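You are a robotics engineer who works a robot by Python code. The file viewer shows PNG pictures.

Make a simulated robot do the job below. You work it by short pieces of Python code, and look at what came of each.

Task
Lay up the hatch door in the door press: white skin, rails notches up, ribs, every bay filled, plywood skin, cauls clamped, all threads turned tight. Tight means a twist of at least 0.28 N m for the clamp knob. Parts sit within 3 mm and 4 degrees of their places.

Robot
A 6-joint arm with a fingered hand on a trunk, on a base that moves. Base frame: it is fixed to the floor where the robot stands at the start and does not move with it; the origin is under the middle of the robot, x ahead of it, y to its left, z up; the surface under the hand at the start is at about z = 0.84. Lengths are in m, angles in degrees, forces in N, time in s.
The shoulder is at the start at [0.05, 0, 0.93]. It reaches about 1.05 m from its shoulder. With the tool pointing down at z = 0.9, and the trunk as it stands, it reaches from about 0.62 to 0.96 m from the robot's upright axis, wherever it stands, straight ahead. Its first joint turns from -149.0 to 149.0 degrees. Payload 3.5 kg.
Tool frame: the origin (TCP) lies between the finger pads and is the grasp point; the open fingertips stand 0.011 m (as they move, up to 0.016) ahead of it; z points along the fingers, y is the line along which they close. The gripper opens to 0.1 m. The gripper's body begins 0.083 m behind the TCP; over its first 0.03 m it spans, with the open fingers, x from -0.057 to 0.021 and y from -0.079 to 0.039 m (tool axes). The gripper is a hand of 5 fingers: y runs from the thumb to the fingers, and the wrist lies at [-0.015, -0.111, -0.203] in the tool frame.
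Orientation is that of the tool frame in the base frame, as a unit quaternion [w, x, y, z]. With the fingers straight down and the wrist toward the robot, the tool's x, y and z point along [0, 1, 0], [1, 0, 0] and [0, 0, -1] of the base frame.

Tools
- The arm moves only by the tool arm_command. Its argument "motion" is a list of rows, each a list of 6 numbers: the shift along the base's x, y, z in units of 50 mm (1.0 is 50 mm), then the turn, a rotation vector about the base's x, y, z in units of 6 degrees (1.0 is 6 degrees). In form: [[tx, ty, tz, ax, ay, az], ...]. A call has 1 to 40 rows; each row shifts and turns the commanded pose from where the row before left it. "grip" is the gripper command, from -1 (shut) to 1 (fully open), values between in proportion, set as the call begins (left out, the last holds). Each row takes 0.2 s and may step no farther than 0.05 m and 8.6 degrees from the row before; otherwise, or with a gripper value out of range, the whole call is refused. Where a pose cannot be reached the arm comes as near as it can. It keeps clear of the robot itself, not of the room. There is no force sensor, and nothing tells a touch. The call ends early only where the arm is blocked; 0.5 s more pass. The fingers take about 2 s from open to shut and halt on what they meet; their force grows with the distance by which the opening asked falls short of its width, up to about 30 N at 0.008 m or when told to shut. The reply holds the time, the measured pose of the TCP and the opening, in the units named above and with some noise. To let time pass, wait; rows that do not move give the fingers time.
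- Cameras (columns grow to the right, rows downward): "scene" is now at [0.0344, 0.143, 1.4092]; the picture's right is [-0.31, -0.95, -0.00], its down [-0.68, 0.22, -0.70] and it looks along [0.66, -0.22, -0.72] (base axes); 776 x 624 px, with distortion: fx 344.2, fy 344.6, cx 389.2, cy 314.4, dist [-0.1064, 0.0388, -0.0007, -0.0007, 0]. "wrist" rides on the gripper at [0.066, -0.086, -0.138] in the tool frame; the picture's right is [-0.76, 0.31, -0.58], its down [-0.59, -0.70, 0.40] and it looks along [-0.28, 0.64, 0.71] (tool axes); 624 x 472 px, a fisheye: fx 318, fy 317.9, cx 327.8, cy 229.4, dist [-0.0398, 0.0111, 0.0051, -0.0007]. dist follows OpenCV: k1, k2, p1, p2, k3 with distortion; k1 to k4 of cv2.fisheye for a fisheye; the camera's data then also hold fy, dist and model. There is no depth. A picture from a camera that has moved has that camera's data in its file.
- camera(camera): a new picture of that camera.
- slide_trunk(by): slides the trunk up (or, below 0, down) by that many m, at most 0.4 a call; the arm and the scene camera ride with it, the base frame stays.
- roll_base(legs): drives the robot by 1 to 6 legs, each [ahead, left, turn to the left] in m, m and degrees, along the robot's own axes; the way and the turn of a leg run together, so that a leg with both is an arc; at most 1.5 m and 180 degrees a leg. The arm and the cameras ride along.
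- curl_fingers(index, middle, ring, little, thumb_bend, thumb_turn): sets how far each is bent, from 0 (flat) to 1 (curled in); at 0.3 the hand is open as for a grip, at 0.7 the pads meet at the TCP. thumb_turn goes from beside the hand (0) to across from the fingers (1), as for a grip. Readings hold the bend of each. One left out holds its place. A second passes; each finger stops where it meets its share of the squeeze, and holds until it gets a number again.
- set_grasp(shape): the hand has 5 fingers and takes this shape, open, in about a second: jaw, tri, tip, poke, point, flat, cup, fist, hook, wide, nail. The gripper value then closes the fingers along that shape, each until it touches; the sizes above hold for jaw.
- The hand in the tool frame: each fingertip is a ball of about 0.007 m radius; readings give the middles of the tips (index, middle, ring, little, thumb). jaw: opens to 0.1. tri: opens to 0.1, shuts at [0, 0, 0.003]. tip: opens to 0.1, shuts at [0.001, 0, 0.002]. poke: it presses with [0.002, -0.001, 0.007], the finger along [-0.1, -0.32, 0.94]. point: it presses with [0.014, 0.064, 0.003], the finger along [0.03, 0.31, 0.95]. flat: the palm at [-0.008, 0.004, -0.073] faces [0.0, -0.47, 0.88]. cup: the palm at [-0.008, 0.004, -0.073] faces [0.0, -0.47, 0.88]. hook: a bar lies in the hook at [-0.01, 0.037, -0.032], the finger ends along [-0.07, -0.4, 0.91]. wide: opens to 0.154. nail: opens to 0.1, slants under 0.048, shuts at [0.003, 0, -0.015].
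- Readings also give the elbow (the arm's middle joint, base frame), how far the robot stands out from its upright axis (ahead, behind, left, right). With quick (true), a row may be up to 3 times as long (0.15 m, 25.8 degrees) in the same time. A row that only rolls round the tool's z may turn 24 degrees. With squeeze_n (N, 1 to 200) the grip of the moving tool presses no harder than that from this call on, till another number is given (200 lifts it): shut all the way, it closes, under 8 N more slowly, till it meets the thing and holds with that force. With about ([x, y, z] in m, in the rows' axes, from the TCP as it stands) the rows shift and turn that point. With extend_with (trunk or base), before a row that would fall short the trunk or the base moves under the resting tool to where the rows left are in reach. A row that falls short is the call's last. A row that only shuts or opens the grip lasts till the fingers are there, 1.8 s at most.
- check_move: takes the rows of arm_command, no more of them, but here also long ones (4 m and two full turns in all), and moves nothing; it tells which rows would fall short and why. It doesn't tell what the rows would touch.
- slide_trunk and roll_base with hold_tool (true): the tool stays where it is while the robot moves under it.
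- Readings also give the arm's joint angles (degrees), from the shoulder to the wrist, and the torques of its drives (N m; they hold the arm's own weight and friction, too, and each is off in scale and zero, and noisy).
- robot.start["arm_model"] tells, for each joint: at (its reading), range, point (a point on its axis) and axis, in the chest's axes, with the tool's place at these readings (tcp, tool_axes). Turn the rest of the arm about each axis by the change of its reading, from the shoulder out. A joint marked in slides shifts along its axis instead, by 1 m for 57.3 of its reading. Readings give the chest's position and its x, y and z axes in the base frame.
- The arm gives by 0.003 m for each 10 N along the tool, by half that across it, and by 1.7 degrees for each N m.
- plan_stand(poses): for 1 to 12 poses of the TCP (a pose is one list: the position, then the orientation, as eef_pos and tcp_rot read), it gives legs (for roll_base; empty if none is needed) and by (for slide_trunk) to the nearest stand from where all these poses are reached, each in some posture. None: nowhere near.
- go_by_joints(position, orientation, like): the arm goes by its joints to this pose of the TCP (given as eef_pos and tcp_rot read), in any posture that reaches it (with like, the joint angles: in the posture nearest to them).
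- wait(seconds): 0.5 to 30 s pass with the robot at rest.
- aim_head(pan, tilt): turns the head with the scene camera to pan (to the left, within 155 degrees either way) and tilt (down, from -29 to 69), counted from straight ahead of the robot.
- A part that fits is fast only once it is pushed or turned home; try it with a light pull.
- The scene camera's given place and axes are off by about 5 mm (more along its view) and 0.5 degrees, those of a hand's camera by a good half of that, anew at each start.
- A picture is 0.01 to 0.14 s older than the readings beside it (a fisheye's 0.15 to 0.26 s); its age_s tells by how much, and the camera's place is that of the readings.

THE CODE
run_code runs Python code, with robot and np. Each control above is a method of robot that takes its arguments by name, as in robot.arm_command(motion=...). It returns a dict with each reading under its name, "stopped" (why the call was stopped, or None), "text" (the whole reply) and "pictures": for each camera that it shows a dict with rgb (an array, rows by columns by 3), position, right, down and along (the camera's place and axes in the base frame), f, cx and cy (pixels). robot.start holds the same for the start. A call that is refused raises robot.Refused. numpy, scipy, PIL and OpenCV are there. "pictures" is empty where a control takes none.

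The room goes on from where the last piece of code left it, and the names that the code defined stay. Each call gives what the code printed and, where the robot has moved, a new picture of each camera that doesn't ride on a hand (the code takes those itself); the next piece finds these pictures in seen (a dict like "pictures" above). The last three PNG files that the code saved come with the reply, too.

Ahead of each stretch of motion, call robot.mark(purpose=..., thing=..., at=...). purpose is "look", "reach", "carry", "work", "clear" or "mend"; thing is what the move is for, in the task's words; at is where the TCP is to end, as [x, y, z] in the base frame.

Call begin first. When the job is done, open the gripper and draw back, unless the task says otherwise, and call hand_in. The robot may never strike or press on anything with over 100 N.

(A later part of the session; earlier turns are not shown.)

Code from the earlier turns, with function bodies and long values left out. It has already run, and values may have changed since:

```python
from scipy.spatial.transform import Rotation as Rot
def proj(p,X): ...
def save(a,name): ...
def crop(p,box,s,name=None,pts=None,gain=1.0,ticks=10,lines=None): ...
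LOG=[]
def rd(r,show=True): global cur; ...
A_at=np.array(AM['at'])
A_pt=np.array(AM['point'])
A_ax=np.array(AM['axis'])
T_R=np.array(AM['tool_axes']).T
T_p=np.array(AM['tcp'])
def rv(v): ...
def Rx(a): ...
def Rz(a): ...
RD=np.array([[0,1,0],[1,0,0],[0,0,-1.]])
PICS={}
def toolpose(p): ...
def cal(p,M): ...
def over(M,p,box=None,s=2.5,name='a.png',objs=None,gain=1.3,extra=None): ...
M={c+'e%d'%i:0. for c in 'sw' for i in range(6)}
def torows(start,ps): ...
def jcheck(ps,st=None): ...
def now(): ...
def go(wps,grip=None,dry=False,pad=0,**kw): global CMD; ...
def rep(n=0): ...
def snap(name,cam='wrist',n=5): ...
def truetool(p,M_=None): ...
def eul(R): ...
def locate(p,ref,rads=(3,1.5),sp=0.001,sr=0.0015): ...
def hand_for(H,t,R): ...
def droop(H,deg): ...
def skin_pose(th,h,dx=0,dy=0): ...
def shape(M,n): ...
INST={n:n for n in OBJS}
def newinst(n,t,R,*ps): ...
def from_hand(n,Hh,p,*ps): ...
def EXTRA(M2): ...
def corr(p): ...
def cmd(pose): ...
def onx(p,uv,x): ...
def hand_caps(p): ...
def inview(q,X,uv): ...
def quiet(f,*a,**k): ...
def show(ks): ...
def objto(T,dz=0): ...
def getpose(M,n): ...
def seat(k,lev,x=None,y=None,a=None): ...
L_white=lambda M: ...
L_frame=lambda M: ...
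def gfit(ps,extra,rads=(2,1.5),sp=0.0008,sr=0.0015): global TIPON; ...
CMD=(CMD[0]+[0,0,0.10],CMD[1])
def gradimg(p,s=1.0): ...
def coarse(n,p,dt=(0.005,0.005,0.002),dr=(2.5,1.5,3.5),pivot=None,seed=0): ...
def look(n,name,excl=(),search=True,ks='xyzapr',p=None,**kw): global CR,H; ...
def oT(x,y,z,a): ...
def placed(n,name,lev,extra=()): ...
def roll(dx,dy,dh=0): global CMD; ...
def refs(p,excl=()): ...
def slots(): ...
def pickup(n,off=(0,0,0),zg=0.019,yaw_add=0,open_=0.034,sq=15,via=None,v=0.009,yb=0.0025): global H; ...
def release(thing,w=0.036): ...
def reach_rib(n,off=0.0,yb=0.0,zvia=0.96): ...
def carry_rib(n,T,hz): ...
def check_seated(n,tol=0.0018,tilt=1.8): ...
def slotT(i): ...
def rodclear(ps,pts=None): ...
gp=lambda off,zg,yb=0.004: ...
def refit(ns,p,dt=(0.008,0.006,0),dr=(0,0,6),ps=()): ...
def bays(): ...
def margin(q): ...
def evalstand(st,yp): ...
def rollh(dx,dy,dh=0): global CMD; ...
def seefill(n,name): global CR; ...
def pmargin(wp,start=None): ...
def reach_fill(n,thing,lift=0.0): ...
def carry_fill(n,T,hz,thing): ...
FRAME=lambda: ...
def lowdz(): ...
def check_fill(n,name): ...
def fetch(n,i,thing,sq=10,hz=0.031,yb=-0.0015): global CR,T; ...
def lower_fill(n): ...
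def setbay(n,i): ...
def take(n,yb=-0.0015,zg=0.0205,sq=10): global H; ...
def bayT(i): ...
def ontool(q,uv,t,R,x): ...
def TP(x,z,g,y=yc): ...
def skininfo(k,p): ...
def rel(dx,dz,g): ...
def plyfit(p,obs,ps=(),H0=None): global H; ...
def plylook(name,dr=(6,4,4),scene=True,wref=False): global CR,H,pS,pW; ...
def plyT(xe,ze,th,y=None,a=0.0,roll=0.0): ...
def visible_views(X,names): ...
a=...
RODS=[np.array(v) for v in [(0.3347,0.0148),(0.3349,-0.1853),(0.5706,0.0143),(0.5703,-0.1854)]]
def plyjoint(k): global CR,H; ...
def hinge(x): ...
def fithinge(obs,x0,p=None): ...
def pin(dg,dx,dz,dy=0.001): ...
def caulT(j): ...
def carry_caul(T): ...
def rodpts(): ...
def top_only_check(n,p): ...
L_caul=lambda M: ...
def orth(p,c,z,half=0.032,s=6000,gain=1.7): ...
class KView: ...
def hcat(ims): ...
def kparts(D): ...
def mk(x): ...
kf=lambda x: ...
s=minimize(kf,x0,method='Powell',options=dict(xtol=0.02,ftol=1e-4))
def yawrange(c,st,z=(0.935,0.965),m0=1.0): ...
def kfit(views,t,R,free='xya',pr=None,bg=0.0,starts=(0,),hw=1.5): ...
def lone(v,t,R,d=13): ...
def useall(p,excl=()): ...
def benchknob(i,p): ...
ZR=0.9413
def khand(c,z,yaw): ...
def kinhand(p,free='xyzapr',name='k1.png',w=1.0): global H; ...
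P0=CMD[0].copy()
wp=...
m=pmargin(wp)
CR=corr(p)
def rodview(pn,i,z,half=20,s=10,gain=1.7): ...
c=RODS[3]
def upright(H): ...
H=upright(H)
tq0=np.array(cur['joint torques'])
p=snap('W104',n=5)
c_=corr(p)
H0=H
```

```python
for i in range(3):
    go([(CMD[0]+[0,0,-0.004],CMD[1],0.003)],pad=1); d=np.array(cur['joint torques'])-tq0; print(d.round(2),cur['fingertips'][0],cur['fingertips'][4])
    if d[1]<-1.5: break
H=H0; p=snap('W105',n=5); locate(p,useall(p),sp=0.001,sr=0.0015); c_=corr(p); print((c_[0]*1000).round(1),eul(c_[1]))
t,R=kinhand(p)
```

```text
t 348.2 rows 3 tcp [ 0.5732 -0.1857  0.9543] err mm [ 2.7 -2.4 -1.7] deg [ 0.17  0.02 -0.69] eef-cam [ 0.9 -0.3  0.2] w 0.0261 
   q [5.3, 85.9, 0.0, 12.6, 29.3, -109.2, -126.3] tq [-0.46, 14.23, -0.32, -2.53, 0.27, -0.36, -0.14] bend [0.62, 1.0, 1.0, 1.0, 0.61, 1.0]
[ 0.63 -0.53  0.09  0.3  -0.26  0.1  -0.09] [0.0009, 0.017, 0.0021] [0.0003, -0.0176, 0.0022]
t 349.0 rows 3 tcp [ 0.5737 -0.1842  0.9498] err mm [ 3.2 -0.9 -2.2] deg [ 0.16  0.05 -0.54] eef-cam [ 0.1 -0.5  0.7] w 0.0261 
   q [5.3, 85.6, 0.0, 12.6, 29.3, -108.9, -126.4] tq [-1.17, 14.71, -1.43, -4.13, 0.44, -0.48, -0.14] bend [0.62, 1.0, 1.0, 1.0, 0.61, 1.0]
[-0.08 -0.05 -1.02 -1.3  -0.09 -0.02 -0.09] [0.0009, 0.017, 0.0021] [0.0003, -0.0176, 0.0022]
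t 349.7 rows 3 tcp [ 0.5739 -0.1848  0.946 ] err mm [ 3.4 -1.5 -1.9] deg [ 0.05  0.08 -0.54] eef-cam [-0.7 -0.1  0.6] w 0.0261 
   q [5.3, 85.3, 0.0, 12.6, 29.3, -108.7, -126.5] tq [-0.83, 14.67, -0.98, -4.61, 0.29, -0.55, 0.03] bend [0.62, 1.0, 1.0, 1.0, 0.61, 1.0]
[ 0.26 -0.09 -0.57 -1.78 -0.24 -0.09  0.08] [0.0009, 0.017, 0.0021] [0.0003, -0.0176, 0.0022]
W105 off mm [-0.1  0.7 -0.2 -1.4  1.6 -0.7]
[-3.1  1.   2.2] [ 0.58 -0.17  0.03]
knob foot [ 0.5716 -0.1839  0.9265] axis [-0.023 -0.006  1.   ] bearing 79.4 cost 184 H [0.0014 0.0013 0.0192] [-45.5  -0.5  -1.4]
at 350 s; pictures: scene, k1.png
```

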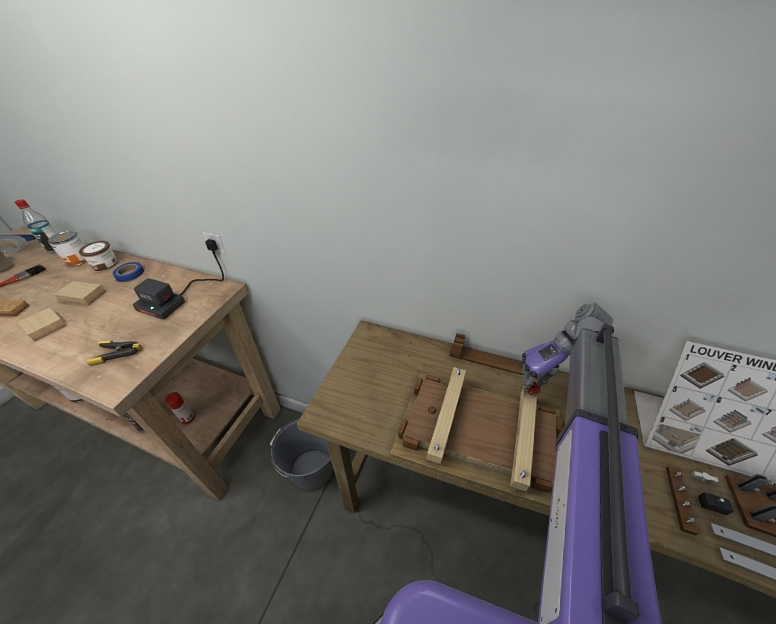

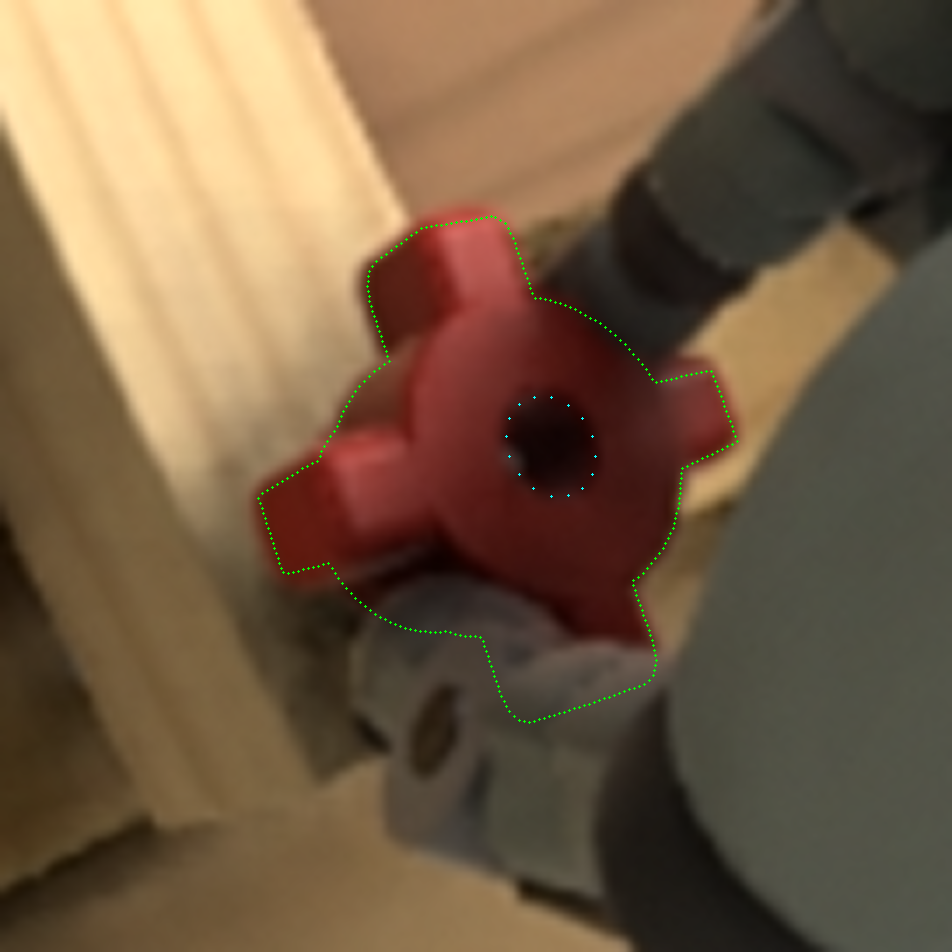

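```python
import inspect, linecache
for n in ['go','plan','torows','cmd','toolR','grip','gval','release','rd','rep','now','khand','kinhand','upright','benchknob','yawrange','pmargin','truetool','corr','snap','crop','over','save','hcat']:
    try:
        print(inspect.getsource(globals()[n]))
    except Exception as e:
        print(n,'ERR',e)
print(CMD, CR)
print(tq0)
print({k:v for k,v in cur.items() if k not in('pictures',)})
```

```text
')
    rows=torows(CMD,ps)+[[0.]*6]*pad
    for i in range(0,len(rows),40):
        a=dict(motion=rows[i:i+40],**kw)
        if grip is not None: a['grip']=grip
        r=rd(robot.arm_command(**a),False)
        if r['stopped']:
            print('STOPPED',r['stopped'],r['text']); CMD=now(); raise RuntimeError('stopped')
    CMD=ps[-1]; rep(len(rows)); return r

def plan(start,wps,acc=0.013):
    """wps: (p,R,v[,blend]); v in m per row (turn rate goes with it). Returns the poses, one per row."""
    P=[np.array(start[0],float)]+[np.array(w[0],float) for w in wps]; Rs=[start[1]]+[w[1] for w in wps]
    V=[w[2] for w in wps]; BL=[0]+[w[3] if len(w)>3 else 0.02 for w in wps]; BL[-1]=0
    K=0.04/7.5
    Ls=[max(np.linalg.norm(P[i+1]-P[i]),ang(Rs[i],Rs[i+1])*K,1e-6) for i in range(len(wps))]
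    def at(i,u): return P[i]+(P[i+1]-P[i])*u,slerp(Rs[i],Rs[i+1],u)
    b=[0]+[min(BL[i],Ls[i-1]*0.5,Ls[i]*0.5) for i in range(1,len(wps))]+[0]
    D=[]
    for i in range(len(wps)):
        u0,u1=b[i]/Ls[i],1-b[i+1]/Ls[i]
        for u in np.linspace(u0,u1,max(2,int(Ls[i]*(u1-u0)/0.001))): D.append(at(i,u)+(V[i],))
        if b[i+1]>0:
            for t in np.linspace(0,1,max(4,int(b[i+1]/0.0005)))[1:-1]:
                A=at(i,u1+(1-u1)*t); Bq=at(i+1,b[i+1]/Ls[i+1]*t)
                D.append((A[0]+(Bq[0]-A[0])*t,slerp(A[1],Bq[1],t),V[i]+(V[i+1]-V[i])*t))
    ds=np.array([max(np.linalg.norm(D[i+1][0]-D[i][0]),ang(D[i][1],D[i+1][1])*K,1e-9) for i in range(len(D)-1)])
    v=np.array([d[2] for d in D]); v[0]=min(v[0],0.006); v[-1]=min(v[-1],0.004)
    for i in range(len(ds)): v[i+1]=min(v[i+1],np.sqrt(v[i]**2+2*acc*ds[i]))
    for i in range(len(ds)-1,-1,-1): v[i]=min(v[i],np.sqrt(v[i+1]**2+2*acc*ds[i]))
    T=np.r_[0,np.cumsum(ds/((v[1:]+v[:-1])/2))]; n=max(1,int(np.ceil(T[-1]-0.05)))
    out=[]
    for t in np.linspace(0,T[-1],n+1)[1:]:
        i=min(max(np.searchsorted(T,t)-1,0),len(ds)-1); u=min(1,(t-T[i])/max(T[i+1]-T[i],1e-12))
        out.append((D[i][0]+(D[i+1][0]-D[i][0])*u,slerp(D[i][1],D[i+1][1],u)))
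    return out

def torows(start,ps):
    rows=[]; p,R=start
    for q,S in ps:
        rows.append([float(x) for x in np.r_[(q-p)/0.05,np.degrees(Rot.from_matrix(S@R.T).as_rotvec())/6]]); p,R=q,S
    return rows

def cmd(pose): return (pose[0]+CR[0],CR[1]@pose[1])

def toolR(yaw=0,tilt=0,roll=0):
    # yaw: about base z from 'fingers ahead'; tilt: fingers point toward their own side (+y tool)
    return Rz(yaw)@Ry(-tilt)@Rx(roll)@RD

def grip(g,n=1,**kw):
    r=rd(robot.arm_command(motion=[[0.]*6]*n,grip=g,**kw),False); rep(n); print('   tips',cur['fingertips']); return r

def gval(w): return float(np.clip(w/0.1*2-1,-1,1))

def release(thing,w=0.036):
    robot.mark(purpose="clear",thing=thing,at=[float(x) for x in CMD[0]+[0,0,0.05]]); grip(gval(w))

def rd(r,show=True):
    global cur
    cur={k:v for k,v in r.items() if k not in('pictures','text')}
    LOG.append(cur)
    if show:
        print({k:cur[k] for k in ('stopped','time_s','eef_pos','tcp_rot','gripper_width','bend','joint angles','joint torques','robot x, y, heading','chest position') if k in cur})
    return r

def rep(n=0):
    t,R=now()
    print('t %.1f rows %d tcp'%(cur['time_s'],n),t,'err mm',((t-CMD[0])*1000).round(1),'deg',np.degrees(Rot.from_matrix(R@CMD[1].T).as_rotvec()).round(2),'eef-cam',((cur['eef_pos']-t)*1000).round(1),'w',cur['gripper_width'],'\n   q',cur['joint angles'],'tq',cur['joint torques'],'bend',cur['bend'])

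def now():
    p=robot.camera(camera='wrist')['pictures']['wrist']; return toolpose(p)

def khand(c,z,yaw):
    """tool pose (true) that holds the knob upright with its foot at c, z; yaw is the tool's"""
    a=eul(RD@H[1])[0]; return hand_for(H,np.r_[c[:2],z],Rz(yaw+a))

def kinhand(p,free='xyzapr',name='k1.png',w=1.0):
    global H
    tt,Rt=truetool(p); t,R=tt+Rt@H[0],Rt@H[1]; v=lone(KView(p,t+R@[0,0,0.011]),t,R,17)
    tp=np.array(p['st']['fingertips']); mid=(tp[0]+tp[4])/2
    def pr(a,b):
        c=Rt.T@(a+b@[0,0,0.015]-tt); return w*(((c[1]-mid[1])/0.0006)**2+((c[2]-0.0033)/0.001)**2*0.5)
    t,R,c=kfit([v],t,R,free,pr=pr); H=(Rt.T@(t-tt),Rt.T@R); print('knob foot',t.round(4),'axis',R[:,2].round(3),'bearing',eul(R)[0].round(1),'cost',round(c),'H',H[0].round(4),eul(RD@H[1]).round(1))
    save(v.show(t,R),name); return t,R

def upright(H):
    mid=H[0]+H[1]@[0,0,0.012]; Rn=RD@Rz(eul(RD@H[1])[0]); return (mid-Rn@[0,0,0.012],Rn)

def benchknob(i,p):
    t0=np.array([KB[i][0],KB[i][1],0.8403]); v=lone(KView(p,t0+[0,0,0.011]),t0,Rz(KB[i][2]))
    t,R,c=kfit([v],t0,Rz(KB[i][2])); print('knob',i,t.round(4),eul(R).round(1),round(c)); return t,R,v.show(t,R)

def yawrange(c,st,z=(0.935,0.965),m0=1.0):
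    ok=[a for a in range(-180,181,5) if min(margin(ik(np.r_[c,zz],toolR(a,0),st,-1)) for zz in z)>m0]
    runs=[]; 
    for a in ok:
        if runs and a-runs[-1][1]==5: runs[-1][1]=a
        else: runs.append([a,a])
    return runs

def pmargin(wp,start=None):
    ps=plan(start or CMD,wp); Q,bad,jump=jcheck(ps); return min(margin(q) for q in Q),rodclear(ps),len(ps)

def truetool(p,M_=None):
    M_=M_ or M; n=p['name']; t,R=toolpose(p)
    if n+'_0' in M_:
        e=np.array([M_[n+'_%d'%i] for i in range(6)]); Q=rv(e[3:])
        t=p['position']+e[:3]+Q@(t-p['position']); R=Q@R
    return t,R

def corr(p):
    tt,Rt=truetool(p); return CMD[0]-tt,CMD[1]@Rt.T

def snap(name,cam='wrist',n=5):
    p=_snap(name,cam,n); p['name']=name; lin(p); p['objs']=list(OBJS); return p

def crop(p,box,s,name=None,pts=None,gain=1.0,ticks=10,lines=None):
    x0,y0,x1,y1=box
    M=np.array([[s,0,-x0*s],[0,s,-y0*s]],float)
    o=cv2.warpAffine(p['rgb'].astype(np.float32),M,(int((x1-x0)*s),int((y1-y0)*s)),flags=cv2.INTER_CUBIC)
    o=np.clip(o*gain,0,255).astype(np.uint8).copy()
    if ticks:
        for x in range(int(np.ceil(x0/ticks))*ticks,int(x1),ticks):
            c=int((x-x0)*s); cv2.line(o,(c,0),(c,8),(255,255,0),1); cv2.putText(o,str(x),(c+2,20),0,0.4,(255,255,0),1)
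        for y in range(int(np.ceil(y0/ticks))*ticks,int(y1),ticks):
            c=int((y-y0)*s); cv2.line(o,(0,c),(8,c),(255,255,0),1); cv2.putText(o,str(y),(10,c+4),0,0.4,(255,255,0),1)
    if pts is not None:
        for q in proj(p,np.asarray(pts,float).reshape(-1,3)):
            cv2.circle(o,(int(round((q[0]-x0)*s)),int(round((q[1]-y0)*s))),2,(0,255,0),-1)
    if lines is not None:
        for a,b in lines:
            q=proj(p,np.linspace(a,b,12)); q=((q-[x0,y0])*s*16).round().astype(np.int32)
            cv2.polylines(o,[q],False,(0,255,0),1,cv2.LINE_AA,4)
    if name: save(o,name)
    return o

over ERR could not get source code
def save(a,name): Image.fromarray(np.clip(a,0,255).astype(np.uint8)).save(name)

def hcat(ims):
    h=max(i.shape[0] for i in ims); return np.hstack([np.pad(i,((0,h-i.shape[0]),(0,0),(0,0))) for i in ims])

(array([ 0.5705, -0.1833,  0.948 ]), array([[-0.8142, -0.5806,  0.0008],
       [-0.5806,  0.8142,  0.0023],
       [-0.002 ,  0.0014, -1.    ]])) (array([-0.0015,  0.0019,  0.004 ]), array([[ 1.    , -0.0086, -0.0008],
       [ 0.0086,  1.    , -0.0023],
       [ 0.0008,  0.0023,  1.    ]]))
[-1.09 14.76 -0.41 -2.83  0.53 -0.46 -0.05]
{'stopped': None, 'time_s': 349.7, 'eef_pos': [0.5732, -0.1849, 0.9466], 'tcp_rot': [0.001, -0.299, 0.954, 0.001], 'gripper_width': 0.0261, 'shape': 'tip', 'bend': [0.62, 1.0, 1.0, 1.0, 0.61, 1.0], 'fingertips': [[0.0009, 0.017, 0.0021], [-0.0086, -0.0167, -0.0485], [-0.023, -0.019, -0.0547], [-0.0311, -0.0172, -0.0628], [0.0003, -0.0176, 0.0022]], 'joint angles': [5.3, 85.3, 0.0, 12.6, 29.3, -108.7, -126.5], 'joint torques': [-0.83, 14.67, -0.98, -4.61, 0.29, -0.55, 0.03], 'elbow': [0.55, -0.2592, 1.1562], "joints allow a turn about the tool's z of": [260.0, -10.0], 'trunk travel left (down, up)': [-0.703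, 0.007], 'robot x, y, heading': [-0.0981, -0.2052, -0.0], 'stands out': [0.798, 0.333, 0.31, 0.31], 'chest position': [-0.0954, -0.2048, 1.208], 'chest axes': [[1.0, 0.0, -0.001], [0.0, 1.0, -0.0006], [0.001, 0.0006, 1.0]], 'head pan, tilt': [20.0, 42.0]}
at 350 s; pictures: none, as the robot has not moved
```

```python
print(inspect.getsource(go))
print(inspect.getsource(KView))
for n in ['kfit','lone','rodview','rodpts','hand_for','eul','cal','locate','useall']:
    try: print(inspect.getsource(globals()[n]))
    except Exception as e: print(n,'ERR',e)
p=snap('kk0'); s=snap('kk0s','scene')
save(p['rgb'],'a.png'); save(s['rgb'],'b.png')
```

```text
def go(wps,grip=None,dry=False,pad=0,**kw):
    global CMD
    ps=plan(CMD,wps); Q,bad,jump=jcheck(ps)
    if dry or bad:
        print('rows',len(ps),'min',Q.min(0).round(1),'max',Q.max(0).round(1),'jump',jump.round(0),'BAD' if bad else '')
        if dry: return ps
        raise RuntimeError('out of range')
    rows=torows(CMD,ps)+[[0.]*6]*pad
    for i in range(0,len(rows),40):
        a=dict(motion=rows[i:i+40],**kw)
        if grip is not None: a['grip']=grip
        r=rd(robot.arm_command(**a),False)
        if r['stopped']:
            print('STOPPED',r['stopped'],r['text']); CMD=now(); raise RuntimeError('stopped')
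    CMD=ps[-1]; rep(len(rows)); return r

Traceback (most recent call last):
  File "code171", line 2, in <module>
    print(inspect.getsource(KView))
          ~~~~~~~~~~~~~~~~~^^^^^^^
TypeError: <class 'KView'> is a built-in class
at 350 s; pictures: none, as the robot has not moved
```

```python
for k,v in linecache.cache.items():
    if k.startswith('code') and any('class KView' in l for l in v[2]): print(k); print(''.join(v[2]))
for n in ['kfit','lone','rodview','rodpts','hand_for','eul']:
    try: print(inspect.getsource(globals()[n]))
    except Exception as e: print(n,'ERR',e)
p=snap('kk0'); s=snap('kk0s','scene')
save(p['rgb'],'a.png'); save(s['rgb'],'b.png')
```

```text
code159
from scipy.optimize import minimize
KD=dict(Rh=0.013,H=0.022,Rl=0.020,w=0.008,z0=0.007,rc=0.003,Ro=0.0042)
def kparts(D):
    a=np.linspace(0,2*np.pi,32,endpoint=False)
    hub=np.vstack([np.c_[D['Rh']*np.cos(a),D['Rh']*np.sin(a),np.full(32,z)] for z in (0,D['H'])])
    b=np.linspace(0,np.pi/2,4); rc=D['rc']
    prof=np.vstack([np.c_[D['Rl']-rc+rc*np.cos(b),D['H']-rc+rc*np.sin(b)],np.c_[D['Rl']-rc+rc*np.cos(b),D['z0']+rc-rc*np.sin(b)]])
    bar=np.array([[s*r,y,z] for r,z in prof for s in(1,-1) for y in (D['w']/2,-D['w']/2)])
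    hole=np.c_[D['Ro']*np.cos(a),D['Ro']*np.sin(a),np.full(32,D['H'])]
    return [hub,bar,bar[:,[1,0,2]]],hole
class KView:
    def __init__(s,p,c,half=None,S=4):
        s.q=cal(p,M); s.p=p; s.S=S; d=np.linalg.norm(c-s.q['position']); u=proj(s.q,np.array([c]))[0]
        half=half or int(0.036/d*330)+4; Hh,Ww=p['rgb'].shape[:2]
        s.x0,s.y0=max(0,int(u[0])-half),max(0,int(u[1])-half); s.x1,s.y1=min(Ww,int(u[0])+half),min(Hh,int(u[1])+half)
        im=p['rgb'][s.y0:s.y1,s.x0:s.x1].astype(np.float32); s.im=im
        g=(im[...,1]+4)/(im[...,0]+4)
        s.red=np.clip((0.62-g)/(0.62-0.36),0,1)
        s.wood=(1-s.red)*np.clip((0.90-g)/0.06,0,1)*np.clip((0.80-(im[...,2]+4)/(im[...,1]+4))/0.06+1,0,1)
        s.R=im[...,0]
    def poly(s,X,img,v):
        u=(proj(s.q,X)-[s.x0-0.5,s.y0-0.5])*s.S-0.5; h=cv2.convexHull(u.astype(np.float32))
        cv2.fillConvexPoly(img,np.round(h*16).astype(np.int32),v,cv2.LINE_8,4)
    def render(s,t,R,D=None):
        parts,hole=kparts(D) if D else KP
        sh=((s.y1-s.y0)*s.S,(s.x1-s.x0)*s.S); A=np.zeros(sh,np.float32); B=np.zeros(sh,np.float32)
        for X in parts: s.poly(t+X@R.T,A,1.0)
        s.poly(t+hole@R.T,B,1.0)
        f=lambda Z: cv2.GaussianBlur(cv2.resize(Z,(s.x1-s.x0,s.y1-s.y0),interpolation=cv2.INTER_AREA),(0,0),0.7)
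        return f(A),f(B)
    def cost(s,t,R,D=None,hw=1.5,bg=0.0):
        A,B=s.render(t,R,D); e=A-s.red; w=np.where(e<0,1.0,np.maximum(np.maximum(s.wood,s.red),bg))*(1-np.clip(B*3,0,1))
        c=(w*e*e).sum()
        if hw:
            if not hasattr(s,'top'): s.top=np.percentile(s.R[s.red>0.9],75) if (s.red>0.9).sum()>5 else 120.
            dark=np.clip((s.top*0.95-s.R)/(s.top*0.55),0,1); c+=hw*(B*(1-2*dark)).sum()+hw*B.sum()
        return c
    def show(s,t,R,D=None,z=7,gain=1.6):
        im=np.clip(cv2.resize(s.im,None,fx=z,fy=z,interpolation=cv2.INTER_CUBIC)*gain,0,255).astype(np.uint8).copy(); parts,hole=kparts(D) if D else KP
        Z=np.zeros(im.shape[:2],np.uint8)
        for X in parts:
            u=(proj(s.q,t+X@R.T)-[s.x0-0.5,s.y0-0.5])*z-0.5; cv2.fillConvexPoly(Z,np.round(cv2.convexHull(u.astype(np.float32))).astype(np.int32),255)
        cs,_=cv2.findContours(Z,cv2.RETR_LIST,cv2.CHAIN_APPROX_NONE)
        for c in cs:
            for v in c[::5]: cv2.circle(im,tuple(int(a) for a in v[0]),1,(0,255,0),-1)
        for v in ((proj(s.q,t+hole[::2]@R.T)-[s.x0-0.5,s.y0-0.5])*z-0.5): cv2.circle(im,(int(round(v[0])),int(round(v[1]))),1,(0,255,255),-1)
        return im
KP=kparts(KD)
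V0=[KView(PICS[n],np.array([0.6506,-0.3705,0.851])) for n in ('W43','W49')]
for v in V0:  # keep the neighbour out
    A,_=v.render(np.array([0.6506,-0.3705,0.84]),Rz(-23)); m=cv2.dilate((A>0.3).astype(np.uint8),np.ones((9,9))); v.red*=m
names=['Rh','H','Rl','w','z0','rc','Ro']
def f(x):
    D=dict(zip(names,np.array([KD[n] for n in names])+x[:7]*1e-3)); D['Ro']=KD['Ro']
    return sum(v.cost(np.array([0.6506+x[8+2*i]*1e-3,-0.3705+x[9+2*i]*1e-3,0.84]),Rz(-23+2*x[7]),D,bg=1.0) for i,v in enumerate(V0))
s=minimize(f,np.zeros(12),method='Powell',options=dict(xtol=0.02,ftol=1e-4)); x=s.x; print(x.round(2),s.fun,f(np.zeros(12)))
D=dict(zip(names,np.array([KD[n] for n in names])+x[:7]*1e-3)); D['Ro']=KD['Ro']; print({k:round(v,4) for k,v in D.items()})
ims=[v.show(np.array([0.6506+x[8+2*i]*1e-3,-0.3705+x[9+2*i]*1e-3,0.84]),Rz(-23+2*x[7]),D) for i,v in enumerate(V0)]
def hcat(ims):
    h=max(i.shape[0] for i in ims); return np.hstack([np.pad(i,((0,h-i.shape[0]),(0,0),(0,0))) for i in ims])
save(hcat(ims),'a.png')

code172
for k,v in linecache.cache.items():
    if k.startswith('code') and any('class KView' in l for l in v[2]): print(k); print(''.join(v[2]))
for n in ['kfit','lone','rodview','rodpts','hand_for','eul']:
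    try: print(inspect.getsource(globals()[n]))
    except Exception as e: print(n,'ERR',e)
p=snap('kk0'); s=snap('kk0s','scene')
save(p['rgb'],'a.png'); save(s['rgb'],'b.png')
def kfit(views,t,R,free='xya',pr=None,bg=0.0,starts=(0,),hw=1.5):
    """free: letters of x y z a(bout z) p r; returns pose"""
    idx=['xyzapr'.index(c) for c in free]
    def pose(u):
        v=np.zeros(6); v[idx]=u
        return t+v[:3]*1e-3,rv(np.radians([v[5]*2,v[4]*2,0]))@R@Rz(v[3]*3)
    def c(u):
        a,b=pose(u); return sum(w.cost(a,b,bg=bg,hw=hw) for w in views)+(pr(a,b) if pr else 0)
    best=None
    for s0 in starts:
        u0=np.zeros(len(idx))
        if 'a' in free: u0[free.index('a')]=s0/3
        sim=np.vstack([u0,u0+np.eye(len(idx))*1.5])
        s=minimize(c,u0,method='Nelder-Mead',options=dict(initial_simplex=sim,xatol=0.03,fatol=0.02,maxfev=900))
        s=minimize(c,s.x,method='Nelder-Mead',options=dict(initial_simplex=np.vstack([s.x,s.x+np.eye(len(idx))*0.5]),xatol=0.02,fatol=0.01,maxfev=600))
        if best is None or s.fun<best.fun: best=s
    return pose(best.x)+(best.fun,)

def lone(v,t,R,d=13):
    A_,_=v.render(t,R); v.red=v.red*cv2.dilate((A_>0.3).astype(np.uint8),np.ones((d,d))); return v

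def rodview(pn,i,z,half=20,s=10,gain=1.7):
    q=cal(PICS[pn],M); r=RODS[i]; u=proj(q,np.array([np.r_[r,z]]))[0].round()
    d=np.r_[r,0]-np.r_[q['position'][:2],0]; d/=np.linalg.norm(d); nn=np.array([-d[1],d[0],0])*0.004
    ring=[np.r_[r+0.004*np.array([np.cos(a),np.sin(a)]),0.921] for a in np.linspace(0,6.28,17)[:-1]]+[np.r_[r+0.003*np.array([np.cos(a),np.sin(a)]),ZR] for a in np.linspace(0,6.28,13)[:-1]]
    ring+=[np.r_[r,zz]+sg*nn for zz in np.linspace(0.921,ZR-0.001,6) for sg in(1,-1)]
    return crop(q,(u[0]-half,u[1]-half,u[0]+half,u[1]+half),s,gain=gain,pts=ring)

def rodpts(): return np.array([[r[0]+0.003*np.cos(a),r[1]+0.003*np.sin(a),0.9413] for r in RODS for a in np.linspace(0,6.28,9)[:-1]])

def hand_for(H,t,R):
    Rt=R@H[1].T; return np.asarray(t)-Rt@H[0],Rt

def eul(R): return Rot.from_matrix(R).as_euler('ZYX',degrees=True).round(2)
at 350 s; pictures: a.png, b.png
```

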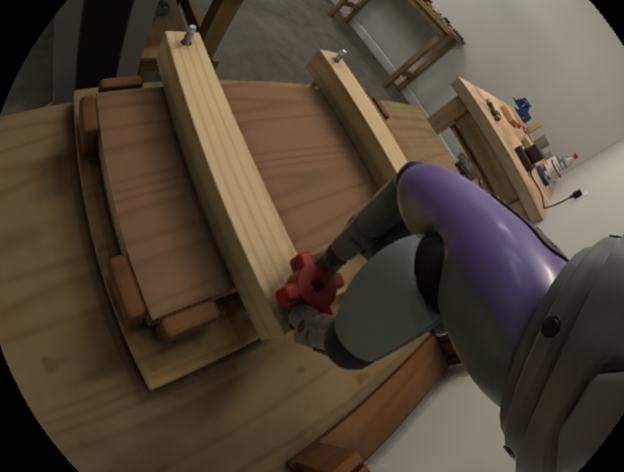

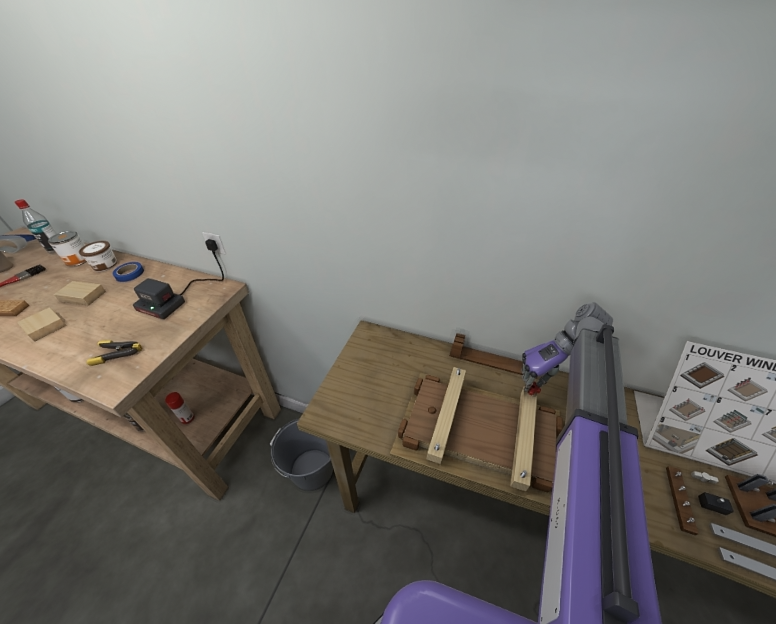

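```python
robot.mark(purpose="carry",thing="clamp knob",at=[0.570,-0.185,0.942])
for k in range(4):
    go([(CMD[0]+[0,0,-0.0015],CMD[1],0.002)],pad=1)
    print(cur['fingertips'][0],cur['fingertips'][4])
    if cur['joint torques'][1]<tq0[1]-1.2: break
p=snap('kk1'); t,R=kinhand(p); print(truetool(p)[0])
```

```text
t 350.6 rows 2 tcp [ 0.5727 -0.1842  0.9457] err mm [ 2.2 -0.9 -0.8] deg [ 0.21  0.04 -0.57] eef-cam [ 1.  -1.4 -0.1] w 0.0252 
   q [5.3, 85.2, 0.0, 12.6, 29.3, -108.6, -126.6] tq [-1.45, 12.82, -1.26, -4.88, 0.17, -0.61, -0.08] bend [0.62, 1.0, 1.0, 1.0, 0.61, 1.0]
[0.0009, 0.017, 0.0021] [-0.0001, -0.0173, 0.0016]
knob foot [ 0.5706 -0.1834  0.9269] axis [-0.004  0.008  1.   ] bearing 79.1 cost 173 H [0.0013 0.0017 0.0188] [-45.8   0.7  -0.4]
[ 0.5727 -0.1842  0.9457]
at 351 s; pictures: scene, k1.png
```

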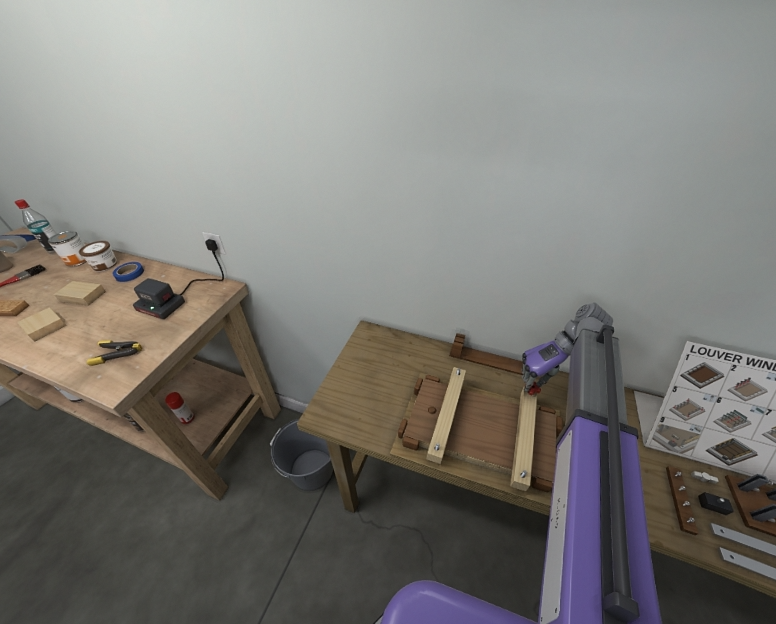

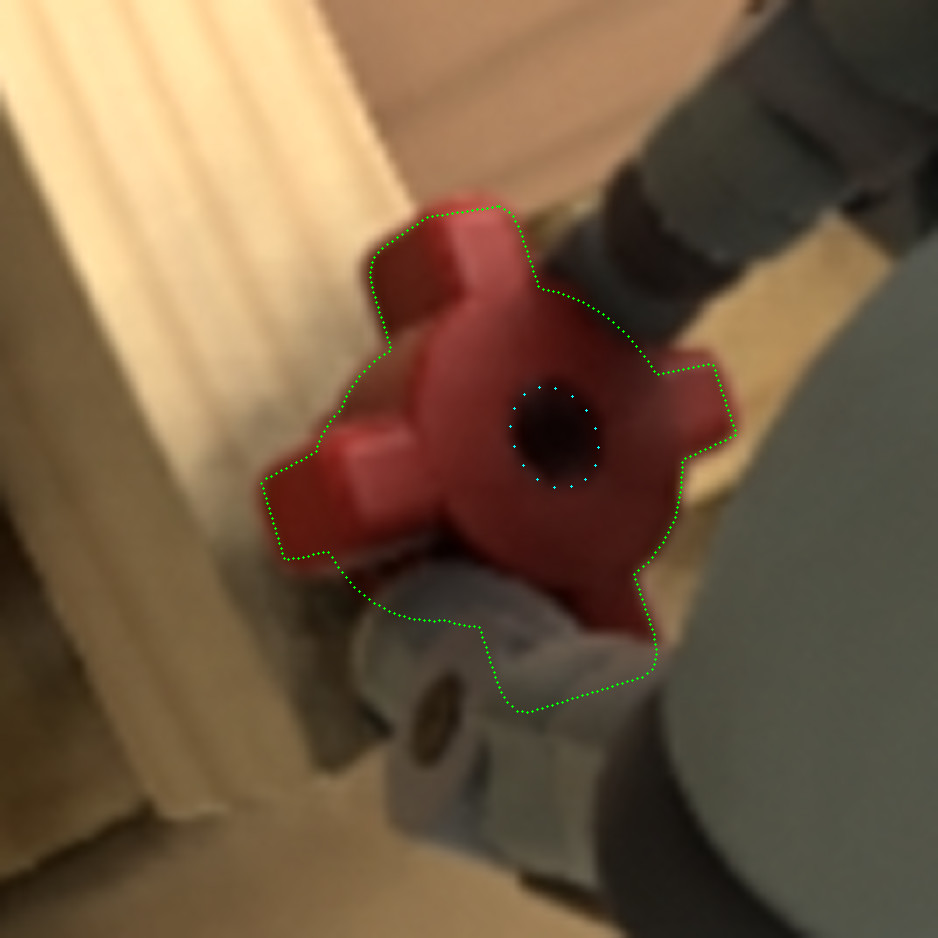

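```python
def avg(n=12):
    T=[];P=[];F=[];Y=[];Q=[]
    for _ in range(n):
        r=robot.camera(camera='wrist'); T.append(r['joint torques']); t,R=toolpose(r['pictures']['wrist']); P.append(t); F.append(r['fingertips']); Y.append(Rot.from_matrix(R@CMD[1].T).as_rotvec()); Q.append(r['joint angles'])
    return dict(tq=np.mean(T,0),t=np.mean(P,0),tips=np.mean(F,0),rot=np.degrees(np.mean(Y,0)),q=np.mean(Q,0),time=r['time_s'])
a=avg(); print(a)
print([ (l['time_s'],l['joint torques']) for l in LOG[-8:]])
```

```text
Traceback (most recent call last):
  File "code174", line 6, in <module>
    a=avg(); print(a)
  File "code174", line 4, in avg
    r=robot.camera(camera='wrist'); T.append(r['joint torques']); t,R=toolpose(r['pictures']['wrist']); P.append(t); F.append(r['fingertips']); Y.append(Rot.from_matrix(R@CMD[1].T).as_rotvec()); Q.append(r['joint angles'])
                                             ~^^^^^^^^^^^^^^^^^
KeyError: 'joint torques'
at 351 s; pictures: none, as the robot has not moved
```

```python
r=robot.camera(camera='wrist'); print({k:v for k,v in r.items() if k!='pictures'})
for l in LOG[-10:]: print(l['time_s'],l['eef_pos'],l['joint torques'])
```

```text
{'stopped': None, 'text': 'taken', 'taken': ''}
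337.5 [0.6507, -0.3709, 0.8938] [-0.8, 13.53, -0.58, -7.07, 0.45, 0.99, -0.23]
338.4 [0.6506, -0.3707, 0.8938] [-1.3, 14.2, -0.81, -7.2, 0.44, 0.82, -0.15]
340.3 [0.6526, -0.3735, 0.8583] [-0.46, 14.45, -1.24, -9.82, 0.39, 0.82, -0.09]
342.1 [0.6526, -0.3735, 0.8582] [-0.97, 14.29, -0.28, -9.05, 0.44, 0.85, -0.07]
346.2 [0.572, -0.1841, 0.9668] [-1.09, 14.76, -0.41, -2.83, 0.53, -0.46, -0.05]
347.5 [0.5721, -0.1851, 0.957] [-0.89, 14.84, -0.45, -3.64, 0.58, -0.58, -0.17]
348.2 [0.5741, -0.186, 0.9545] [-0.46, 14.23, -0.32, -2.53, 0.27, -0.36, -0.14]
349.0 [0.5738, -0.1847, 0.9505] [-1.17, 14.71, -1.43, -4.13, 0.44, -0.48, -0.14]
349.7 [0.5732, -0.1849, 0.9466] [-0.83, 14.67, -0.98, -4.61, 0.29, -0.55, 0.03]
350.6 [0.5737, -0.1856, 0.9456] [-1.45, 12.82, -1.26, -4.88, 0.17, -0.61, -0.08]
at 351 s; pictures: none, as the robot has not moved
```

```python
AM=robot.start['arm_model']
def chain(q):
    R=np.eye(3); t=np.zeros(3); fr=[]; AX=[]; PT=[]
    for i in range(7):
        d=np.radians(q[i]-A_at[i])
        if i==2: fr.append((R,t)); AX.append(np.zeros(3)); PT.append(np.zeros(3)); continue
        a=A_ax[i]/np.linalg.norm(A_ax[i]); AX.append(R@a); PT.append(R@A_pt[i]+t)
        if AM['slides'][i]: t=t+R@(a*d)
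        else:
            Ri=rv(a*d); t=t+R@(A_pt[i]-Ri@A_pt[i]); R=R@Ri
        fr.append((R,t))
    return fr,np.array(AX),np.array(PT)
def jac(q,off=np.zeros(3)):
    fr,AX,PT=chain(q); R,t=fr[-1]; p=R@T_p+t+R@T_R@off; J=np.zeros((7,6))
    for i in range(7):
        if i==2: continue
        J[i]=np.r_[AX[i],0,0,0] if AM['slides'][i] else np.r_[np.cross(AX[i],p-PT[i]),AX[i]]
    return J
def gfeat(q,i):
    fr,AX,PT=chain(q); F=[1.0]
    for k in (1,3,4,5,6):
        if k<i: continue
        R,t=fr[k]; o=R@A_pt[5]+t
        if AM['slides'][i]: F.append(AX[i][2]) if k==3 else None
        else:
            F.append(np.cross(AX[i],o-PT[i])[2]); F+= [np.cross(AX[i],R[:,j])[2]*0.1 for j in range(3)]
    return np.array(F)
QL=np.array([l['joint angles'] for l in LOG if 'joint torques' in l]); TL=np.array([l['joint torques'] for l in LOG if 'joint torques' in l])
GM={}
for i in (0,1,3,4,5,6):
    X=np.array([gfeat(q,i) for q in QL]); y=TL[:,i]; w=np.ones(len(y))
    for it in range(15):
        c=np.linalg.solve((X.T*w)@X+1e-3*np.eye(X.shape[1]),(X.T*w)@y); e=y-X@c; sd=1.48*np.median(abs(e)); w=1/(1+(e/(2*sd))**2)
    GM[i]=c; print(i,'sd',round(sd,3),'last',e[-9:].round(2))
X=np.array([gfeat(q,2) if 0 else [1.] for q in QL]); print('q3',TL[:,2].mean(),TL[:,2].std())
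dq=np.sign(np.diff(QL,axis=0))
for i in (0,1,3,4,5,6):
    e=(TL[:,i]-np.array([gfeat(q,i) for q in QL])@GM[i])[1:]
    print(i,'by direction',[np.median(e[dq[:,i]==s_]).round(3) for s_ in(-1,0,1)])
print(jac(cur['joint angles']).round(3))
```

```text
0 sd 0.38 last [-0.31  0.53  0.02 -0.1   0.1   0.53 -0.18  0.16 -0.46]
1 sd 0.459 last [ 0.16  0.39  0.23  0.14  0.2  -0.41  0.08  0.05 -1.8 ]
3 sd 0.649 last [ 0.18 -0.33  0.44 -0.06 -0.38  0.94 -0.46 -0.73 -0.93]
4 sd 0.111 last [-0.03 -0.09 -0.04  0.04  0.09 -0.22 -0.05 -0.2  -0.32]
5 sd 0.107 last [-0.04 -0.    0.03  0.02 -0.09  0.13  0.01 -0.05 -0.11]
6 sd 0.064 last [-0.05  0.01  0.03  0.05 -0.07 -0.04 -0.04  0.13  0.02]
q3 -0.7357615894039735 0.2972065018632528
0 by direction [np.float64(-0.063), np.float64(-0.033), np.float64(0.027)]
1 by direction [np.float64(0.007), np.float64(0.093), np.float64(-0.091)]
3 by direction [np.float64(0.042), np.float64(0.171), np.float64(-0.219)]
4 by direction [np.float64(0.004), np.float64(-0.018), np.float64(0.007)]
5 by direction [np.float64(0.031), np.float64(-0.007), np.float64(-0.022)]
6 by direction [np.float64(-0.004), np.float64(0.025), np.float64(-0.014)]
[[ 0.019 -0.619  0.     0.    -0.001 -1.   ]
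 [ 0.26  -0.024  0.615 -0.092 -0.996  0.001]
 [ 0.     0.     0.     0.     0.     0.   ]
 [ 0.992 -0.092 -0.083  0.     0.     0.   ]
 [ 0.026  0.207  0.076  0.992 -0.092 -0.083]
 [ 0.216  0.012 -0.075 -0.121 -0.865 -0.487]
 [-0.034 -0.009  0.009 -0.342  0.497 -0.797]]
at 351 s; pictures: none, as the robot has not moved
```

```python
SDQ=np.array([0.38,0.46,1e3,0.65,0.11,0.107,0.064])
def wrench(ls=None,off=np.array([0.0013,0.001,0.005]),show=True):
    ls=ls or [cur]; A=[];b=[]
    for l in ls:
        q=l['joint angles']; e=np.array([0 if i==2 else l['joint torques'][i]-gfeat(q,i)@GM[i] for i in range(7)])
        A.append(-jac(q,off)/SDQ[:,None]); b.append(e/SDQ)
    A=np.vstack(A+[np.diag(1/np.array([8,8,15,0.08,0.08,2]))]); b=np.concatenate(b+[np.zeros(6)])
    w=np.linalg.lstsq(A,b,rcond=None)[0]; sd=np.sqrt(np.diag(np.linalg.inv(A.T@A)))
    if show: print('   F',w[:3].round(1),'Mz %.2f +-%.2f'%(w[5],sd[5]))
    return w
wrench()
def yawnow(): return eul(CMD[1]@RD.T)[0]
def turnposes(start,dyaw,dz,c,step=8.0,dxy=(0,0)):
    """poses that turn about the upright line through tool point c, eased at both ends"""
    p0,R0=start; o=p0+R0@c; n=max(1,int(np.ceil(abs(dyaw)/step))+ (1 if abs(dyaw)>2*step else 0))
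    v=np.ones(n)
    if n>3: v[0]=v[-1]=0.5
    u=np.cumsum(v)/v.sum(); out=[]
    for x in u:
        R=Rz(dyaw*x)@R0; out.append((o+np.r_[dxy[0],dxy[1],dz]*x-R@c,R))
    return out
def run(ps,pad=0,**kw):
    global CMD
    Q,bad,jump=jcheck(ps)
    if bad: print(Q.min(0).round(1),Q.max(0).round(1)); raise RuntimeError('out of range')
    rows=torows(CMD,ps)+[[0.]*6]*pad
    for i in range(0,len(rows),40):
        r=rd(robot.arm_command(motion=rows[i:i+40],**kw),False)
        if r['stopped']:
            print('STOPPED',r['stopped'],r['text']); CMD=now(); raise RuntimeError('stopped')
    CMD=ps[-1]; rep(len(rows)); print('   tips',cur['fingertips'][0],cur['fingertips'][4],'yaw',yawnow()); return wrench()
KC=np.array([0.0012,0.0005,0.0])
print(yawnow())
robot.mark(purpose="work",thing="clamp knob",at=[0.570,-0.185,0.944])
run(turnposes(CMD,-120,-0.0008,KC),pad=1)
p=snap('kk2'); t,R=kinhand(p); print(truetool(p)[0])
```

```text
F [ 1.3 -0.1  2.6] Mz -0.05 +-0.08
125.49
t 354.4 rows 17 tcp [ 0.5709 -0.1864  0.945 ] err mm [ 2.  -1.6 -0.6] deg [ 0.17 -0.03 -0.51] eef-cam [ 0.3 -2.3 -0.3] w 0.0229 
   q [1.0, 83.3, 0.0, 1.8, 5.1, -46.5, -8.3] tq [-2.62, 10.68, -0.8, -2.93, 0.43, 1.19, 0.1] bend [0.63, 1.0, 1.0, 1.0, 0.61, 1.0]
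   tips [-0.0007, 0.0162, 0.0038] [-0.0001, -0.0173, 0.0016] yaw 5.49
   F [-1.6 -2.6  2.4] Mz 0.13 +-0.10
knob foot [ 0.5715 -0.1847  0.9273] axis [0.009 0.008 1.   ] bearing -37.5 cost 104 H [0.0017 0.0008 0.0177] [-42.5   0.2  -0.8]
[ 0.5709 -0.1864  0.945 ]
at 354 s; pictures: scene, k1.png
```

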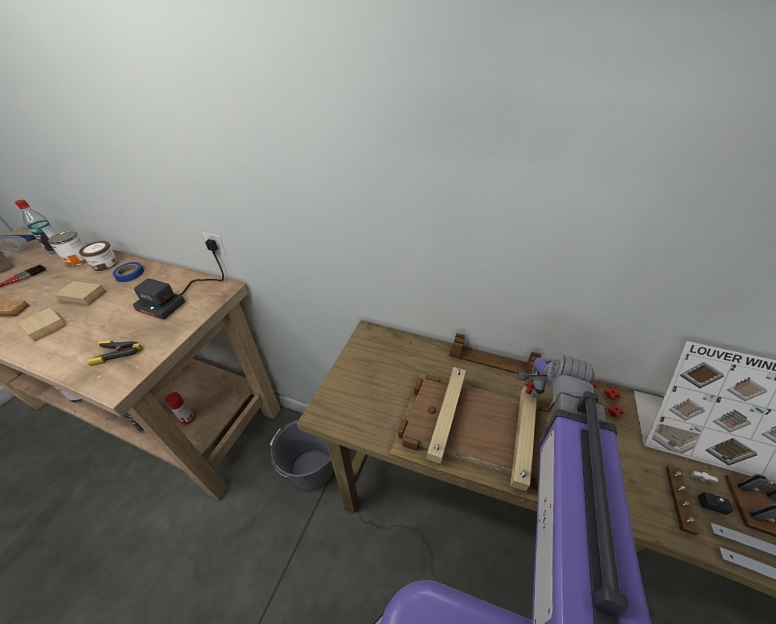

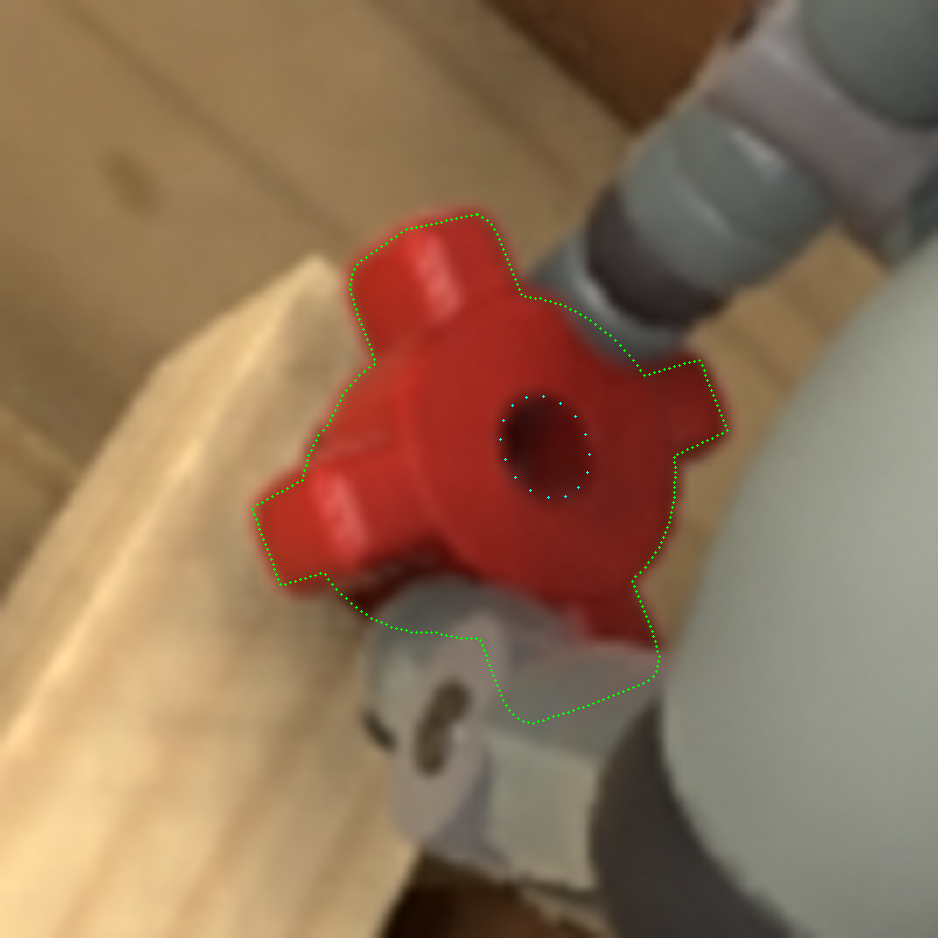

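```python
ps=turnposes(CMD,-126,-0.0008,KC); Q,bad,j=jcheck(ps); print(Q[-1].round(1),min(margin(q) for q in Q))
run(ps,pad=1)
p=snap('kk3'); t,R=kinhand(p); print(truetool(p)[0]); save(p['rgb'],'a.png')
```

```text
[ -10.8   84.8    0.    11.1  -28.5 -109.   127.7] 6.019008011256826
t 358.1 rows 18 tcp [ 0.5705 -0.1832  0.9439] err mm [ 2.1 -0.6 -0.9] deg [-0.17 -0.02 -0.35] eef-cam [-2.2  0.8  1.7] w 0.0234 
   q [-10.5, 84.9, 0.0, 11.1, -28.6, -109.1, 127.7] tq [0.57, 13.53, -0.98, 3.17, -1.65, 1.64, 0.31] bend [0.62, 1.0, 1.0, 1.0, 0.61, 1.0]
   tips [0.0003, 0.0168, 0.0025] [-0.0001, -0.0173, 0.0016] yaw -120.51
   F [-8.2  3.   4.3] Mz 0.10 +-0.08
knob foot [ 0.5719 -0.1847  0.927 ] axis [-0.004 -0.042  0.999] bearing -167.0 cost 129 H [0.002  0.0005 0.0169] [-46.1   0.9  -2.5]
[ 0.5705 -0.1832  0.9439]
at 358 s; pictures: scene, k1.png, a.png
```

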